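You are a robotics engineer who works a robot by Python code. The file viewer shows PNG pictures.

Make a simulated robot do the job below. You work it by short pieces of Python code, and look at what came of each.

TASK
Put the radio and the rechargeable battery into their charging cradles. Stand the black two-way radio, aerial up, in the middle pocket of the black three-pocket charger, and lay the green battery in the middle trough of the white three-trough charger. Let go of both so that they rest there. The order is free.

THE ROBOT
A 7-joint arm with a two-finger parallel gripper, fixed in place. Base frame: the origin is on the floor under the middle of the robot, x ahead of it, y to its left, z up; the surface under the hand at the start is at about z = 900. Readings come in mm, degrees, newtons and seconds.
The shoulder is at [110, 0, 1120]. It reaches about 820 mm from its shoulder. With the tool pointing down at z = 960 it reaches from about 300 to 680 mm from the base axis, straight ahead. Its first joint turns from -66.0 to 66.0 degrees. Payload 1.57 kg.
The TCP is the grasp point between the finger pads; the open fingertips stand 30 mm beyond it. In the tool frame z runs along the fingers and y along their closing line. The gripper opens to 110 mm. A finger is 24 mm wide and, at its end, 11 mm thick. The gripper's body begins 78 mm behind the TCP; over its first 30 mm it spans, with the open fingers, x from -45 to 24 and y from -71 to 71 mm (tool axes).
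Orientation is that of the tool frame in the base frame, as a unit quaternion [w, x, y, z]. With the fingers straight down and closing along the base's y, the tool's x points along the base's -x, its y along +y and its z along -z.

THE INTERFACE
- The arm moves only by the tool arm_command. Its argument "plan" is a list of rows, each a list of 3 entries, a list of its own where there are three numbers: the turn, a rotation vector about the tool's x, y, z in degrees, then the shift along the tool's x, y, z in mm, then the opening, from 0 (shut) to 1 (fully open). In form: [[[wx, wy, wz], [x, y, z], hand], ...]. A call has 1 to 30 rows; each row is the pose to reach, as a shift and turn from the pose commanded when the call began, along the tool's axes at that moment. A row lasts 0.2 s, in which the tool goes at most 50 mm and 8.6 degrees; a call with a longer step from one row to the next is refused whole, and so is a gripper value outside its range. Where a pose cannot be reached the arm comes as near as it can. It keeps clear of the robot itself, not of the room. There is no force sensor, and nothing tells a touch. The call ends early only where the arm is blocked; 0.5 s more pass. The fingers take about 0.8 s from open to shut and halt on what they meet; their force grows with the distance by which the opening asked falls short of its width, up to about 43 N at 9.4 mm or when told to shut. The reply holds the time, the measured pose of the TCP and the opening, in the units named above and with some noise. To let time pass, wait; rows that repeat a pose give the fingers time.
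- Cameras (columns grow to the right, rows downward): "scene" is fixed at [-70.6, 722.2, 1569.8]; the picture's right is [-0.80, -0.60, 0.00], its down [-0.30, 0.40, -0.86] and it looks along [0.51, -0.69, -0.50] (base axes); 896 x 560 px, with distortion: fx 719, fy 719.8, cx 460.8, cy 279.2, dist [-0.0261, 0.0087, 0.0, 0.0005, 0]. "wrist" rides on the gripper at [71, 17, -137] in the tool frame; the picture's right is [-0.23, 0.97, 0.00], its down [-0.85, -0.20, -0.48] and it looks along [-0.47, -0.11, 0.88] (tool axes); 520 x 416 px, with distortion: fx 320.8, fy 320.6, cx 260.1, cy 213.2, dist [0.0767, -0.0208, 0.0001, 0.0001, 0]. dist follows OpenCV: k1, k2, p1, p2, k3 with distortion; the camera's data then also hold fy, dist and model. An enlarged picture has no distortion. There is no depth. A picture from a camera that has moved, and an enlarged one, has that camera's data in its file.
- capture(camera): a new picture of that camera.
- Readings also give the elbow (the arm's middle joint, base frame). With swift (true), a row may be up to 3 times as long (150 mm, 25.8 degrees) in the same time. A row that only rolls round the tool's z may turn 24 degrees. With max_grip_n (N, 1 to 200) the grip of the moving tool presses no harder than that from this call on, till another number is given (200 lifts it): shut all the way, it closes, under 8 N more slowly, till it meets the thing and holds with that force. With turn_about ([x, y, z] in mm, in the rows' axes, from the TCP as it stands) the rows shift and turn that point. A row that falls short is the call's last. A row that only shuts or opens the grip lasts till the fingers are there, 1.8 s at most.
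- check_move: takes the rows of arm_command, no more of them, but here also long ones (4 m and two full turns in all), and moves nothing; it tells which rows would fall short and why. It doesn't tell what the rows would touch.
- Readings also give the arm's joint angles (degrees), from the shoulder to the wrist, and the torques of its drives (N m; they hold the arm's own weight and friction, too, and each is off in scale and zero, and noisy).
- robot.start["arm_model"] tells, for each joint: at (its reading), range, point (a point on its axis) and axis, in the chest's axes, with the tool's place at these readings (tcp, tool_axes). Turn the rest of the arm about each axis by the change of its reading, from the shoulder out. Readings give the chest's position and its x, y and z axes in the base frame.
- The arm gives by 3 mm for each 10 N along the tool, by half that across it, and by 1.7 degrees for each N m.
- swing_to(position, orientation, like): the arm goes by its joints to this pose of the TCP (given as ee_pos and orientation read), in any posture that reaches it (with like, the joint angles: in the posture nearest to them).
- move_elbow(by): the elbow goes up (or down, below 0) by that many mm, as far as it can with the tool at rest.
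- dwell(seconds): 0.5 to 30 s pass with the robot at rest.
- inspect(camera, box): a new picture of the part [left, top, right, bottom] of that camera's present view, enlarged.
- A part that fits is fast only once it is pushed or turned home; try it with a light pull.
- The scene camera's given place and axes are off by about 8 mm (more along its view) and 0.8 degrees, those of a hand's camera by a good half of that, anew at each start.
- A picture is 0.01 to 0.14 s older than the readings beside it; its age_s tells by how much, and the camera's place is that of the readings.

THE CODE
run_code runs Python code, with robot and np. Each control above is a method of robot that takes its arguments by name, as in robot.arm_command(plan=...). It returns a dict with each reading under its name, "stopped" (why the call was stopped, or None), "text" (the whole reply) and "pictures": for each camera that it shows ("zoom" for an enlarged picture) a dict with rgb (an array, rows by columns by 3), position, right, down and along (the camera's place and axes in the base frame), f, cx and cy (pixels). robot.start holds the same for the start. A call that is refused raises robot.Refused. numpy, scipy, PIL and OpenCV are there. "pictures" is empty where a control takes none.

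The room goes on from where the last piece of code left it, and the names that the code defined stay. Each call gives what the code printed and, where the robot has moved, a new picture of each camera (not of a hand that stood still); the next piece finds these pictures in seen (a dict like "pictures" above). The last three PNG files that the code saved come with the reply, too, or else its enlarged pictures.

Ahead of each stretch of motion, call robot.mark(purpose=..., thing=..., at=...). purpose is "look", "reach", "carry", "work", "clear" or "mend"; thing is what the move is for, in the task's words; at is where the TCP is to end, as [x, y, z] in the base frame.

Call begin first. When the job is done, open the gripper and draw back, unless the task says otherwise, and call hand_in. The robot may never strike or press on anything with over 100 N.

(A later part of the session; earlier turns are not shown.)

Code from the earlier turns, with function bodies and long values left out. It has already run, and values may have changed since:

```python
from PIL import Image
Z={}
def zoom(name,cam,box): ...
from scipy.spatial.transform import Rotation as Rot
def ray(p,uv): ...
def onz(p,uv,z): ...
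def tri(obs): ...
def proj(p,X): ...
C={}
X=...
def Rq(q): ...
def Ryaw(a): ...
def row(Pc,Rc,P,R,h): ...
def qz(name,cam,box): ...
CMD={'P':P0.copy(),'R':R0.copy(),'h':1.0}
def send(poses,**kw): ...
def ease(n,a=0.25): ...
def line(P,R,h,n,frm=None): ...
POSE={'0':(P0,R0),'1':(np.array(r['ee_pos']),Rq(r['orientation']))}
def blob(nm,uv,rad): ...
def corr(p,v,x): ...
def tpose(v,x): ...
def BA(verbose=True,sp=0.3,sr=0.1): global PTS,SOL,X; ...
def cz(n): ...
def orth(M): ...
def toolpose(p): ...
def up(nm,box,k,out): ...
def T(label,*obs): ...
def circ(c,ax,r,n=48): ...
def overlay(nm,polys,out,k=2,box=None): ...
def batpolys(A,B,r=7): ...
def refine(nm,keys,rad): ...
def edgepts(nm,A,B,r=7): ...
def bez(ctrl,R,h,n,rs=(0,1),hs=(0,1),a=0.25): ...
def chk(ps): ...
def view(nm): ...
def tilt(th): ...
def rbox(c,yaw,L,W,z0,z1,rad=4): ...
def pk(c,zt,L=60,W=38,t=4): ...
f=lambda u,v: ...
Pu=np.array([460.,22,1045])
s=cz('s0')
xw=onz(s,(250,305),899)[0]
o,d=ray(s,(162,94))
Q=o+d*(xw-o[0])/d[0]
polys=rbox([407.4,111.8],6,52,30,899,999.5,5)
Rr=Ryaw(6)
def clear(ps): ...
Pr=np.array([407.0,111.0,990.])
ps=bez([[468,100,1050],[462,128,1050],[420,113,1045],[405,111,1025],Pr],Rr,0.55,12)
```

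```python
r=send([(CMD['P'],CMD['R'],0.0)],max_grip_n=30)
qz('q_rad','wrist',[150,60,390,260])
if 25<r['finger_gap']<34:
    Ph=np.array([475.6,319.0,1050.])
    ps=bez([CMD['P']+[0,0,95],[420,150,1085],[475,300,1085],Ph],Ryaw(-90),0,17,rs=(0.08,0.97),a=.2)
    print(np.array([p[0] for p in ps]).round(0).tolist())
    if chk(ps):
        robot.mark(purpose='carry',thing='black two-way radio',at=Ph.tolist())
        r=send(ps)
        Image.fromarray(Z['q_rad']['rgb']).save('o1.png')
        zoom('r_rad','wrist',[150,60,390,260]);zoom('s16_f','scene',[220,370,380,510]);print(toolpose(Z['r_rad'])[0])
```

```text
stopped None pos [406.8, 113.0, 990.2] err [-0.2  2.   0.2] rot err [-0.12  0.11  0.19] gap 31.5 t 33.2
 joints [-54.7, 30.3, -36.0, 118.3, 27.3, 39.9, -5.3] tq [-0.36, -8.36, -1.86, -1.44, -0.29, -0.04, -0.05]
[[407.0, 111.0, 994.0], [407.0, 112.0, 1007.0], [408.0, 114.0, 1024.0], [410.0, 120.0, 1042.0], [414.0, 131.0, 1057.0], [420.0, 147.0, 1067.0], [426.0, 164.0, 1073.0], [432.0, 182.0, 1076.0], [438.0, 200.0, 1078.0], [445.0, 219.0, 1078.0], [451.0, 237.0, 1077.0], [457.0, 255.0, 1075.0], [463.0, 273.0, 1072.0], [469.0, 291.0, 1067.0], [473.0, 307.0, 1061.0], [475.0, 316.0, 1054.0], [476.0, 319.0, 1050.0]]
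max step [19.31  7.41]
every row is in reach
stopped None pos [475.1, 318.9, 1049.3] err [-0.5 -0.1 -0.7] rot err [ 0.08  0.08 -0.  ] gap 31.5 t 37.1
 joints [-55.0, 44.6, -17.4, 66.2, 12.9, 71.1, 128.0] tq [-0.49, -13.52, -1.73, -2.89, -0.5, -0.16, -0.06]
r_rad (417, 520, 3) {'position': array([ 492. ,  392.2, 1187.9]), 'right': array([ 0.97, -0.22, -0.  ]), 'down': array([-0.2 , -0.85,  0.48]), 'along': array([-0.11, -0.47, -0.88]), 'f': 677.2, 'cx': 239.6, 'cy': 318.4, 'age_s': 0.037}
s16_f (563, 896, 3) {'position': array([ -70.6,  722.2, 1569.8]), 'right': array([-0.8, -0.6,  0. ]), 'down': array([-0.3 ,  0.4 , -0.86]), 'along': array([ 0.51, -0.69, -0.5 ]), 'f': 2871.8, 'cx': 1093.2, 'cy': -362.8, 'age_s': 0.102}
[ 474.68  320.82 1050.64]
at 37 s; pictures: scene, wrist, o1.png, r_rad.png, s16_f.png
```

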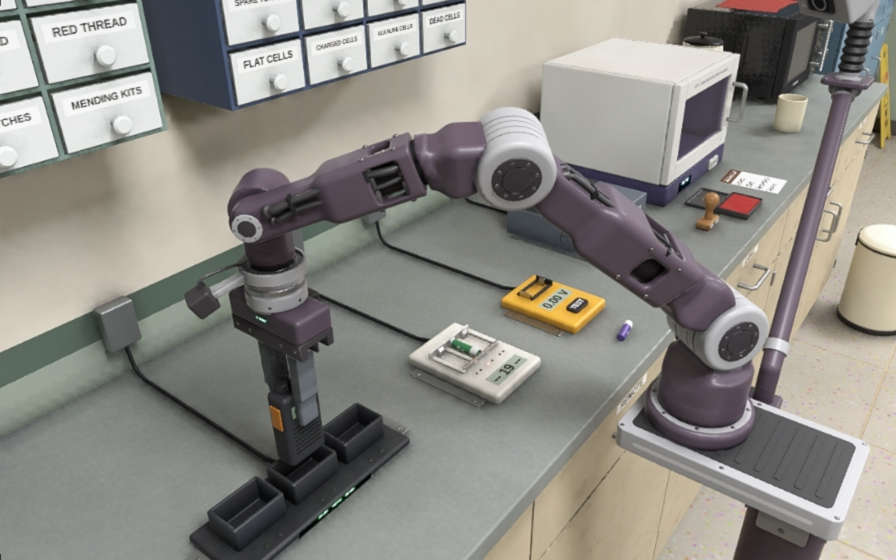

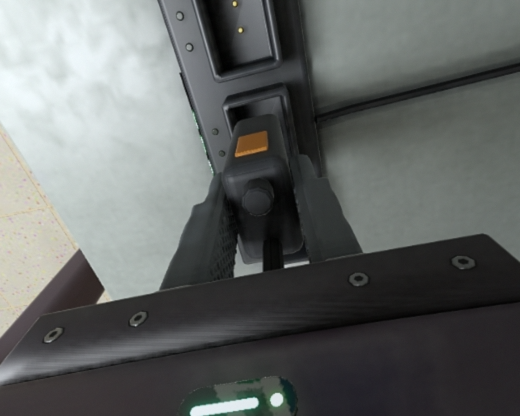

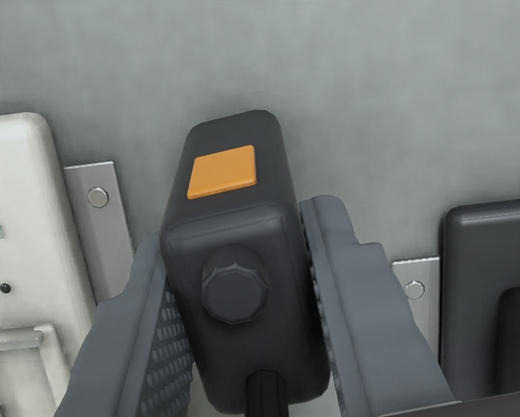

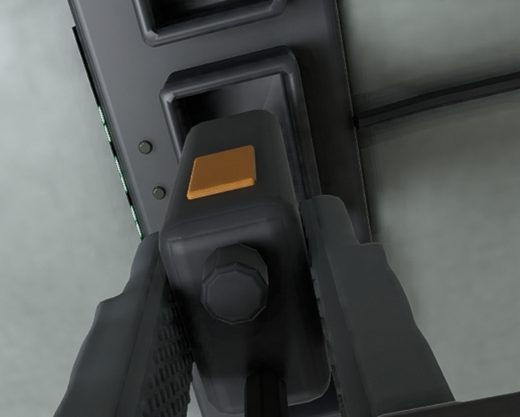

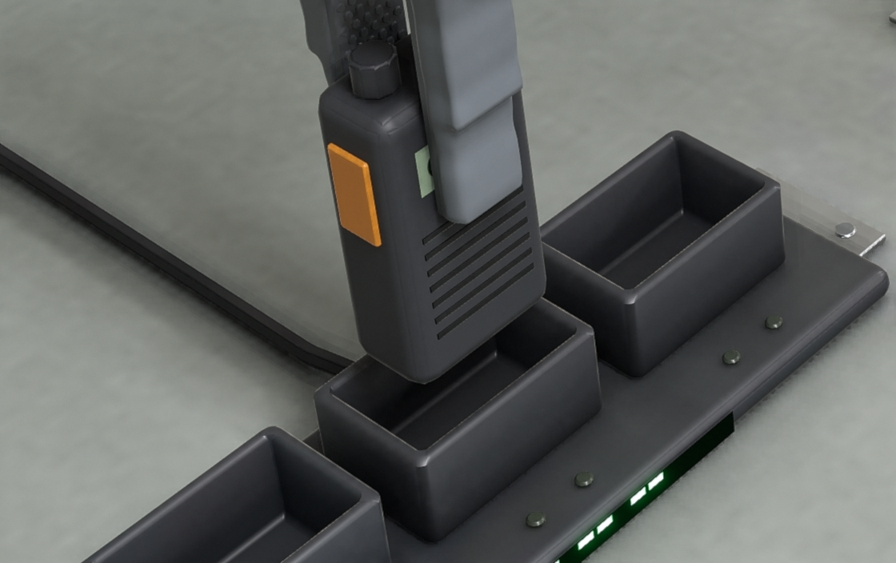

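```python
POSE['r']=toolpose(Z['r_rad']);X['r']=np.zeros(6);POSE['p']=toolpose(Z['p_rad']);X['p']=np.zeros(6)
POSE.pop('l');POSE.pop('o')
zoom('r_led','wrist',[160,0,330,136])
C['bl2'].append(('r_rad',(158.5,192)));C['bl3'].append(('r_rad',(145,147)))
C['scr1'].append(('p_rad',(97,197.5)));C['knob'].append(('p_rad',(232.5,294)))
Z['p_q']=Z['q_rad'];C['scr3'].append(('p_q',(415,291)))
for k in('bl2','bl3','bl4','bl5'):print(k,proj(cz('r_led'),PTS[k]),proj(cz('r_rad'),PTS[k]))
```

```text
r_led (417, 520, 3) {'position': array([ 492. ,  392.2, 1187.9]), 'right': array([ 0.97, -0.22, -0.  ]), 'down': array([-0.2 , -0.85,  0.48]), 'along': array([-0.11, -0.47, -0.88]), 'f': 990.6, 'cx': 305.7, 'cy': 645.2, 'age_s': 0.037}
bl2 [[191.32 467.94]] [[161.41 197.22]]
bl3 [[171.67 401.63]] [[147.97 151.89]]
bl4 [[ 95.14 151.14]] [[ 95.65 -19.35]]
bl5 [[69.06 62.09]] [[ 77.83 -80.23]]
at 37 s; pictures: r_led.png
```

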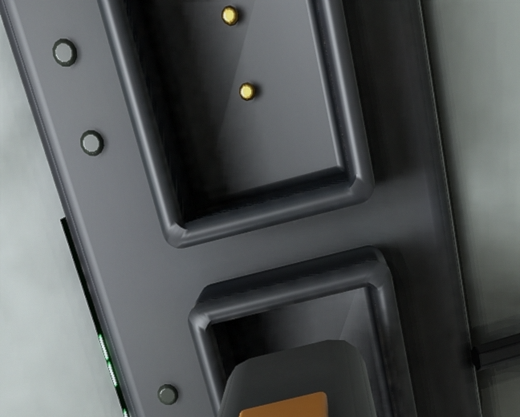

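```python
C['bl4'].append(('r_led',(92,142.5)));C['bl5'].append(('r_led',(65,52)));C['bl3'].append(('r_led',(167.5,394)))
BA(False,sp=0.7,sr=0.12)
for v in 'pr': print(v,tpose(v,X)[0],Rot.from_matrix(tpose(v,X)[1]@Ryaw(0).T).as_rotvec(degrees=True))
for k in range(6):print(PTS['bl%d'%k])
print('knob',PTS['knob'],'ant',PTS['ant'])
a=T('rim -x+y',('s_pk',(385,368)),('r_led',(210,322)));b=T('rim +x+y',('s_pk',(225,262)),('r_led',(372,283)))
zr=(a[2]+b[2])/2
q=np.array([onz(cz('s_pk'),uv,zr) for uv in[(497,63),(657,157),(385,368),(225,262)]]);print(q,q.mean(0))
print('floor z',(lambda o,d:o+d*(q[0,0]-1-o[0])/d[0])(*ray(cz('s_pk'),(514,199))))
kn=T('knob now',('s16_f',(374,56)),('r_rad',(234,294)))
Pp,Rp=tpose('p',X);Pq,Rq_=tpose('r',X)
foot=Pq+Rq_@(Rp.T@(np.array([407.4,111.9,899.2])-Pp));print('foot',foot,'knob pred',Pq+Rq_@(Rp.T@(PTS['knob']-Pp)))
polys=rbox(foot,-90,52,31,foot[2],foot[2]+100.3,5)+pk(q.mean(0),zr,61,39)[:1]
overlay('s16_f',polys,'o1.png',2,(280,20,640,560));overlay('r_rad',polys,'o2.png',2,(120,30,360,417))
```

```text
cost 26.654557677747256
s [ 3.08  2.35  2.26  0.64 -0.53  0.08] +- [1.97 2.31 2.49 0.13 0.11 0.12]
w [-2.71  0.7  -3.22 -0.25 -0.07  0.16] +- [0.44 0.57 0.87 0.13 0.12 0.12]
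0 [-0.17 -0.05  0.23 -0.01  0.05  0.05] +- [0.59 0.58 0.64 0.1  0.1  0.08]
1 [-0.51 -0.06 -0.48 -0.01  0.06 -0.02] +- [0.5  0.4  0.51 0.11 0.13 0.09]
c [-0.69  0.1   1.03  0.02 -0.1  -0.04] +- [0.49 0.39 0.55 0.11 0.16 0.1 ]
e [ 0.26  0.64 -0.1   0.02 -0.03 -0.03] +- [0.41 0.38 0.46 0.11 0.12 0.09]
f1 [0.47 0.45 0.92 0.01 0.01 0.07] +- [0.4  0.34 0.59 0.11 0.12 0.11]
h [ 1.07  0.03 -0.98  0.01 -0.03 -0.04] +- [0.41 0.37 0.56 0.12 0.13 0.09]
i [-0.41 -0.57 -0.4  -0.   -0.   -0.01] +- [0.4  0.37 0.51 0.12 0.12 0.09]
r [ 0.12 -1.07  0.08 -0.04 -0.01  0.02] +- [0.62 0.88 0.68 0.13 0.12 0.12]
p [0.12 0.18 0.01 0.01 0.03 0.02] +- [0.46 0.42 0.63 0.11 0.12 0.12]
f [11.56  0.79 30.05] +- [0.21 0.18 0.69]
p [406.55 112.19 990.79] [-0.21  0.16  6.1 ]
r [ 474.8   319.76 1050.72] [ -0.11   0.03 -89.81]
[435.17 225.11 912.46]
[434.71 245.22 912.47]
[435.15 309.96 912.47]
[435.18 329.97 912.47]
[435.16 395.02 912.47]
[435.25 414.97 912.47]
knob [ 392.71  110.5  1011.61] ant [ 422.49  113.62 1054.46]
rim -x+y [456.3  351.16 944.86] [0.56 0.56]
rim +x+y [496.06 351.48 946.12] [0.35 0.35]
[[496.21 288.62 945.49]
 [455.53 288.35 945.49]
 [455.64 350.97 945.49]
 [496.53 350.77 945.49]] [475.98 319.68 945.49]
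floor z [495.21 289.99 914.23]
knob now [ 474.51  332.53 1069.71] [0.39 0.39]
foot [474.61 318.58 959.14] knob pred [ 474.51  333.78 1071.48]
at 37 s; pictures: o1.png, o2.png
```

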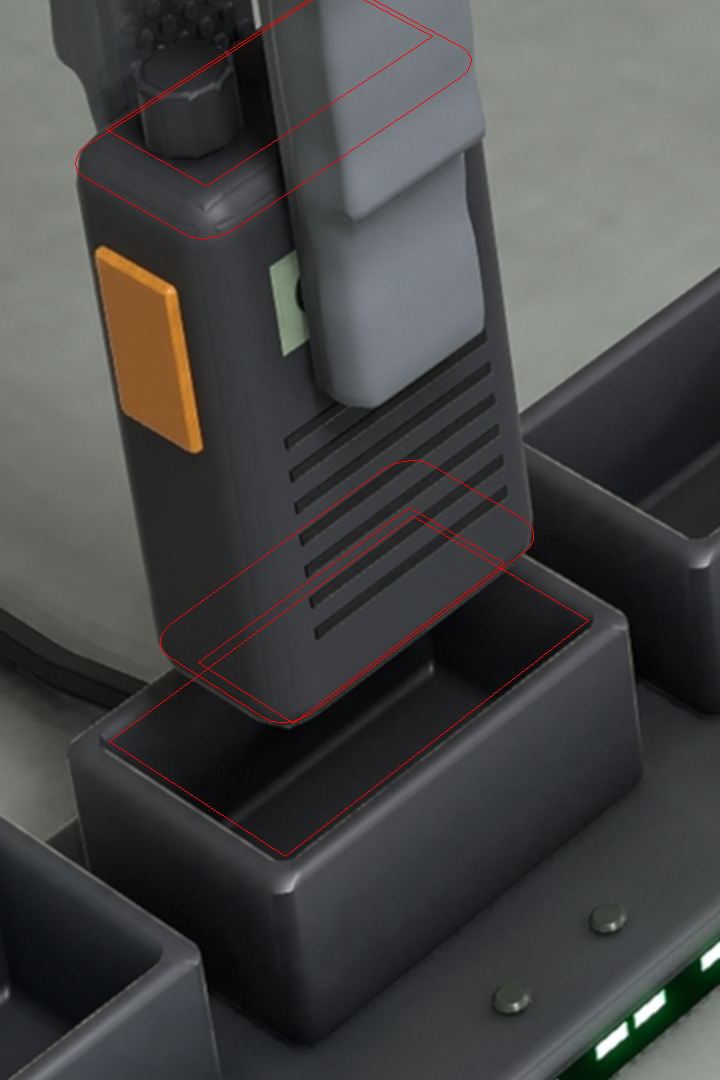

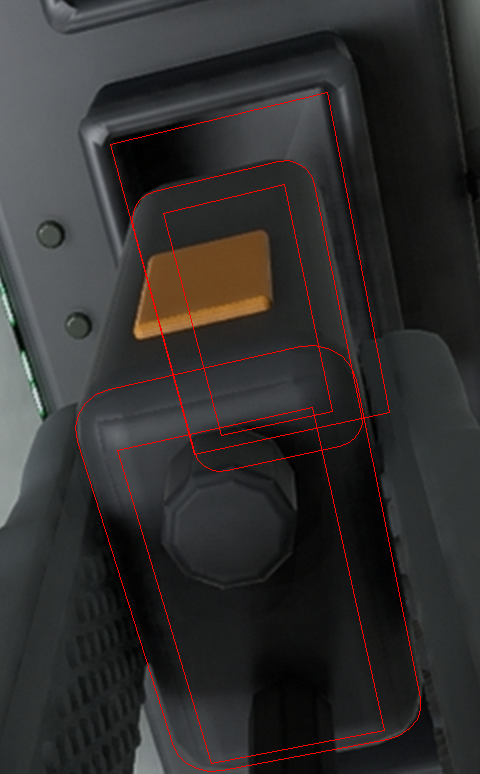

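```python
Pi=CMD['P']+np.array([1.2,0.8,-46.2])
ps=bez([CMD['P']+[1.2,0.8,-6],CMD['P']+[1.2,0.8,-12],Pi],Ryaw(-90.1),0,8,a=.4)
robot.mark(purpose='carry',thing='black two-way radio',at=Pi.round(1).tolist())
r=send(ps)
zoom('t_rad','wrist',[150,60,390,260]);zoom('s17_f','scene',[230,395,390,530]);print(toolpose(Z['t_rad'])[0])
```

```text
stopped None pos [476.8, 319.8, 1006.9] err [0.  0.  3.1] rot err [-0.16  0.    0.26] gap 31.5 t 38.9
 joints [-55.0, 47.8, -17.2, 70.2, 14.2, 64.1, 126.8] tq [0.15, -10.41, -0.98, -1.84, -0.25, -0.69, -0.1]
t_rad (417, 520, 3) {'position': array([ 493.5,  392.3, 1142.6]), 'right': array([ 0.97, -0.22, -0.  ]), 'down': array([-0.2 , -0.86,  0.48]), 'along': array([-0.11, -0.47, -0.88]), 'f': 677.2, 'cx': 239.6, 'cy': 318.4, 'age_s': 0.043}
s17_f (563, 896, 3) {'position': array([ -70.6,  722.2, 1569.8]), 'right': array([-0.8, -0.6,  0. ]), 'down': array([-0.3 ,  0.4 , -0.86]), 'along': array([ 0.51, -0.69, -0.5 ]), 'f': 2973.8, 'cx': 1074.7, 'cy': -479.1, 'age_s': 0.108}
[ 475.96  321.11 1005.27]
at 39 s; pictures: scene, wrist, t_rad.png, s17_f.png
```

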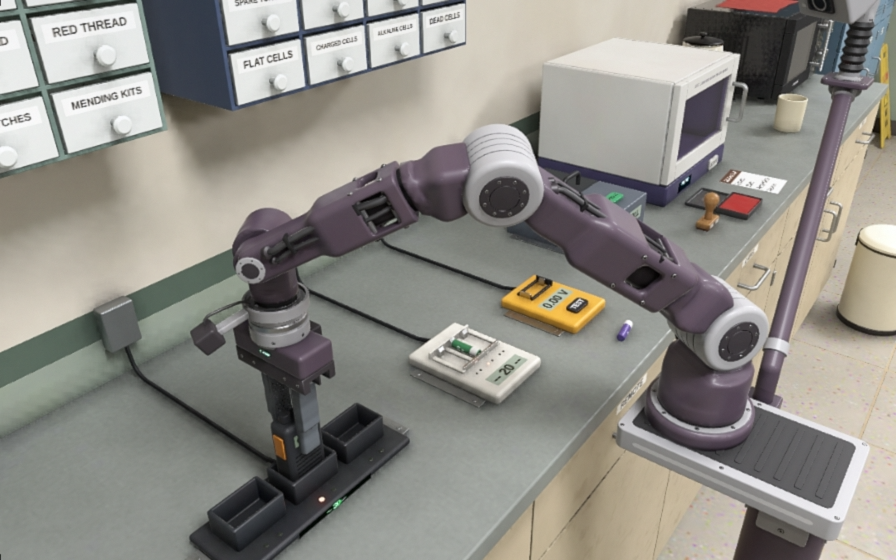

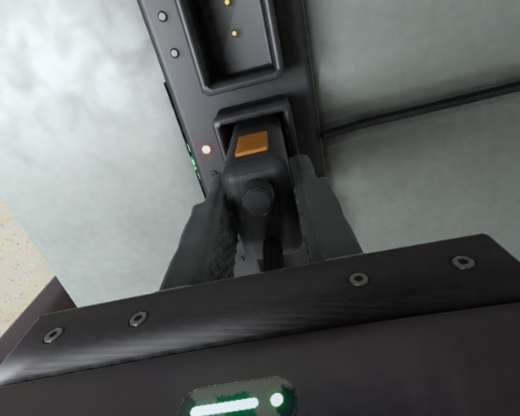

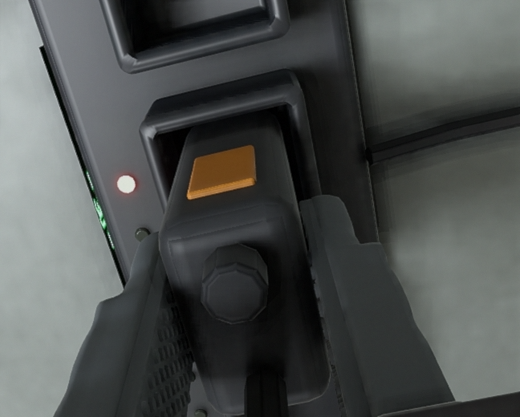

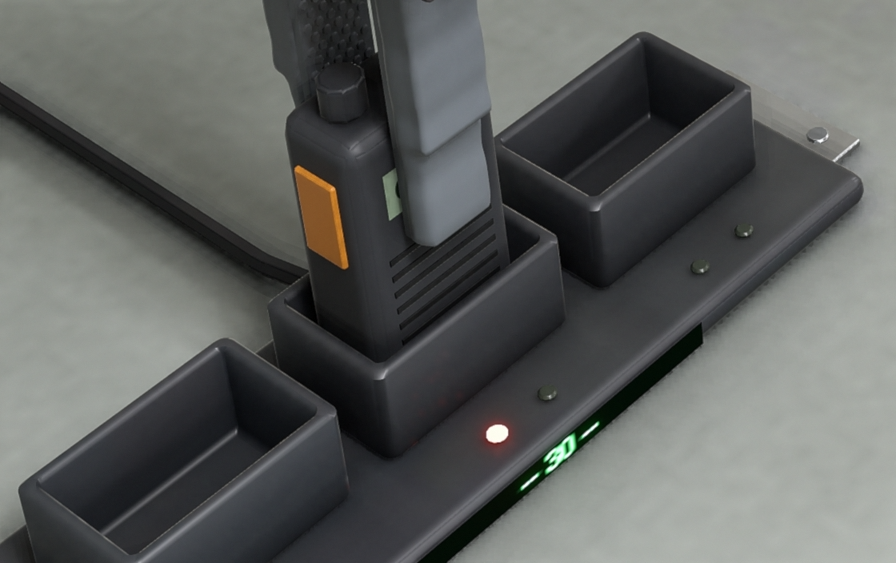

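```python
Pu=np.array([455.,305,1165])
ps=[(CMD['P'].copy(),CMD['R'],0.6)]+[(P,R,0.6) for P,R,h in bez([CMD['P']+[0,0,100],CMD['P']+[0,0,135],Pu],CMD['R'],0.6,8)]
print(np.array([p[0] for p in ps]).round(0).tolist())
if chk(ps):
    robot.mark(purpose='clear',thing='black two-way radio',at=Pu.tolist())
    r=send(ps)
    zoom('s18_r','scene',[200,350,420,540]);zoom('s18_b','scene',[420,315,545,400])
```

```text
[[477.0, 320.0, 1004.0], [477.0, 320.0, 1013.0], [477.0, 320.0, 1037.0], [477.0, 320.0, 1062.0], [476.0, 319.0, 1087.0], [474.0, 318.0, 1113.0], [469.0, 315.0, 1137.0], [460.0, 309.0, 1158.0], [455.0, 305.0, 1165.0]]
max step [25.3  0. ]
every row is in reach
stopped None pos [454.2, 307.9, 1166.4] err [-0.8  2.9  1.4] rot err [ 0.08 -0.08 -0.22] gap 65.8 t 41.8
 joints [-54.9, 36.8, -16.9, 53.7, 10.1, 90.6, 131.6] tq [-0.5, -11.86, -1.29, -2.46, -0.5, 0.02, -0.01]
s18_r (563, 896, 3) {'position': array([ -70.6,  722.2, 1569.8]), 'right': array([-0.8, -0.6,  0. ]), 'down': array([-0.3 ,  0.4 , -0.86]), 'along': array([ 0.51, -0.69, -0.5 ]), 'f': 2114.2, 'cx': 894.1, 'cy': -208.0, 'age_s': 0.101}
s18_b (563, 896, 3) {'position': array([ -70.6,  722.2, 1569.8]), 'right': array([-0.8, -0.6,  0. ]), 'down': array([-0.3 ,  0.4 , -0.86]), 'along': array([ 0.51, -0.69, -0.5 ]), 'f': 4761.0, 'cx': 304.1, 'cy': -237.0, 'age_s': 0.101}
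at 42 s; pictures: scene, wrist, s18_r.png, s18_b.png
```

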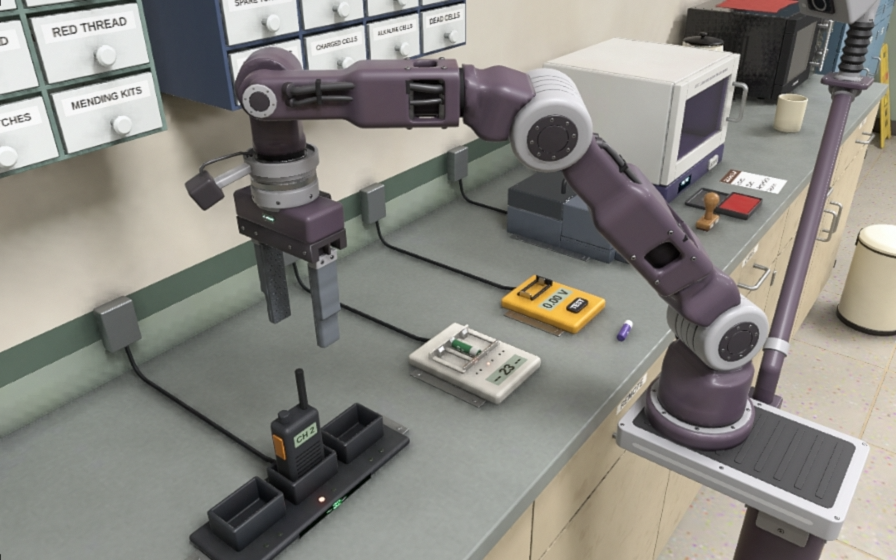

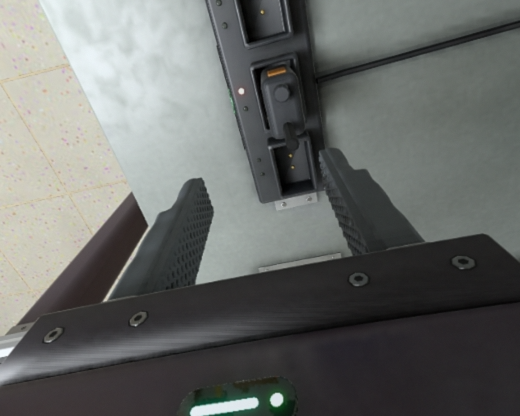

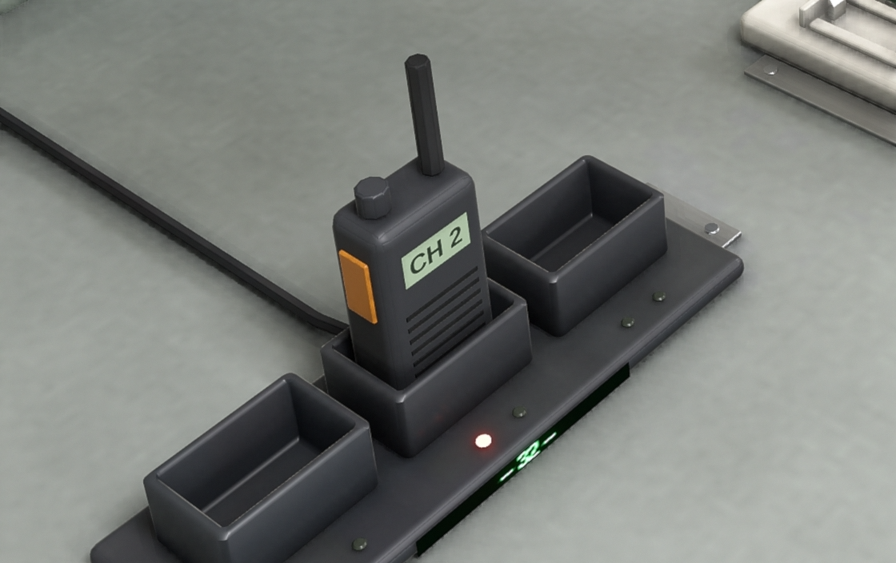

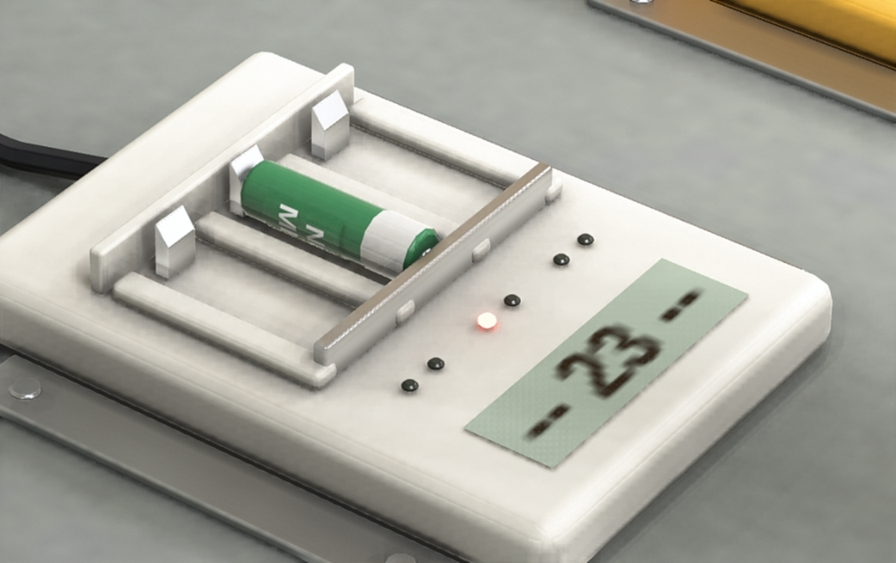

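Request:
hand_in()

```text
Handed in.
```

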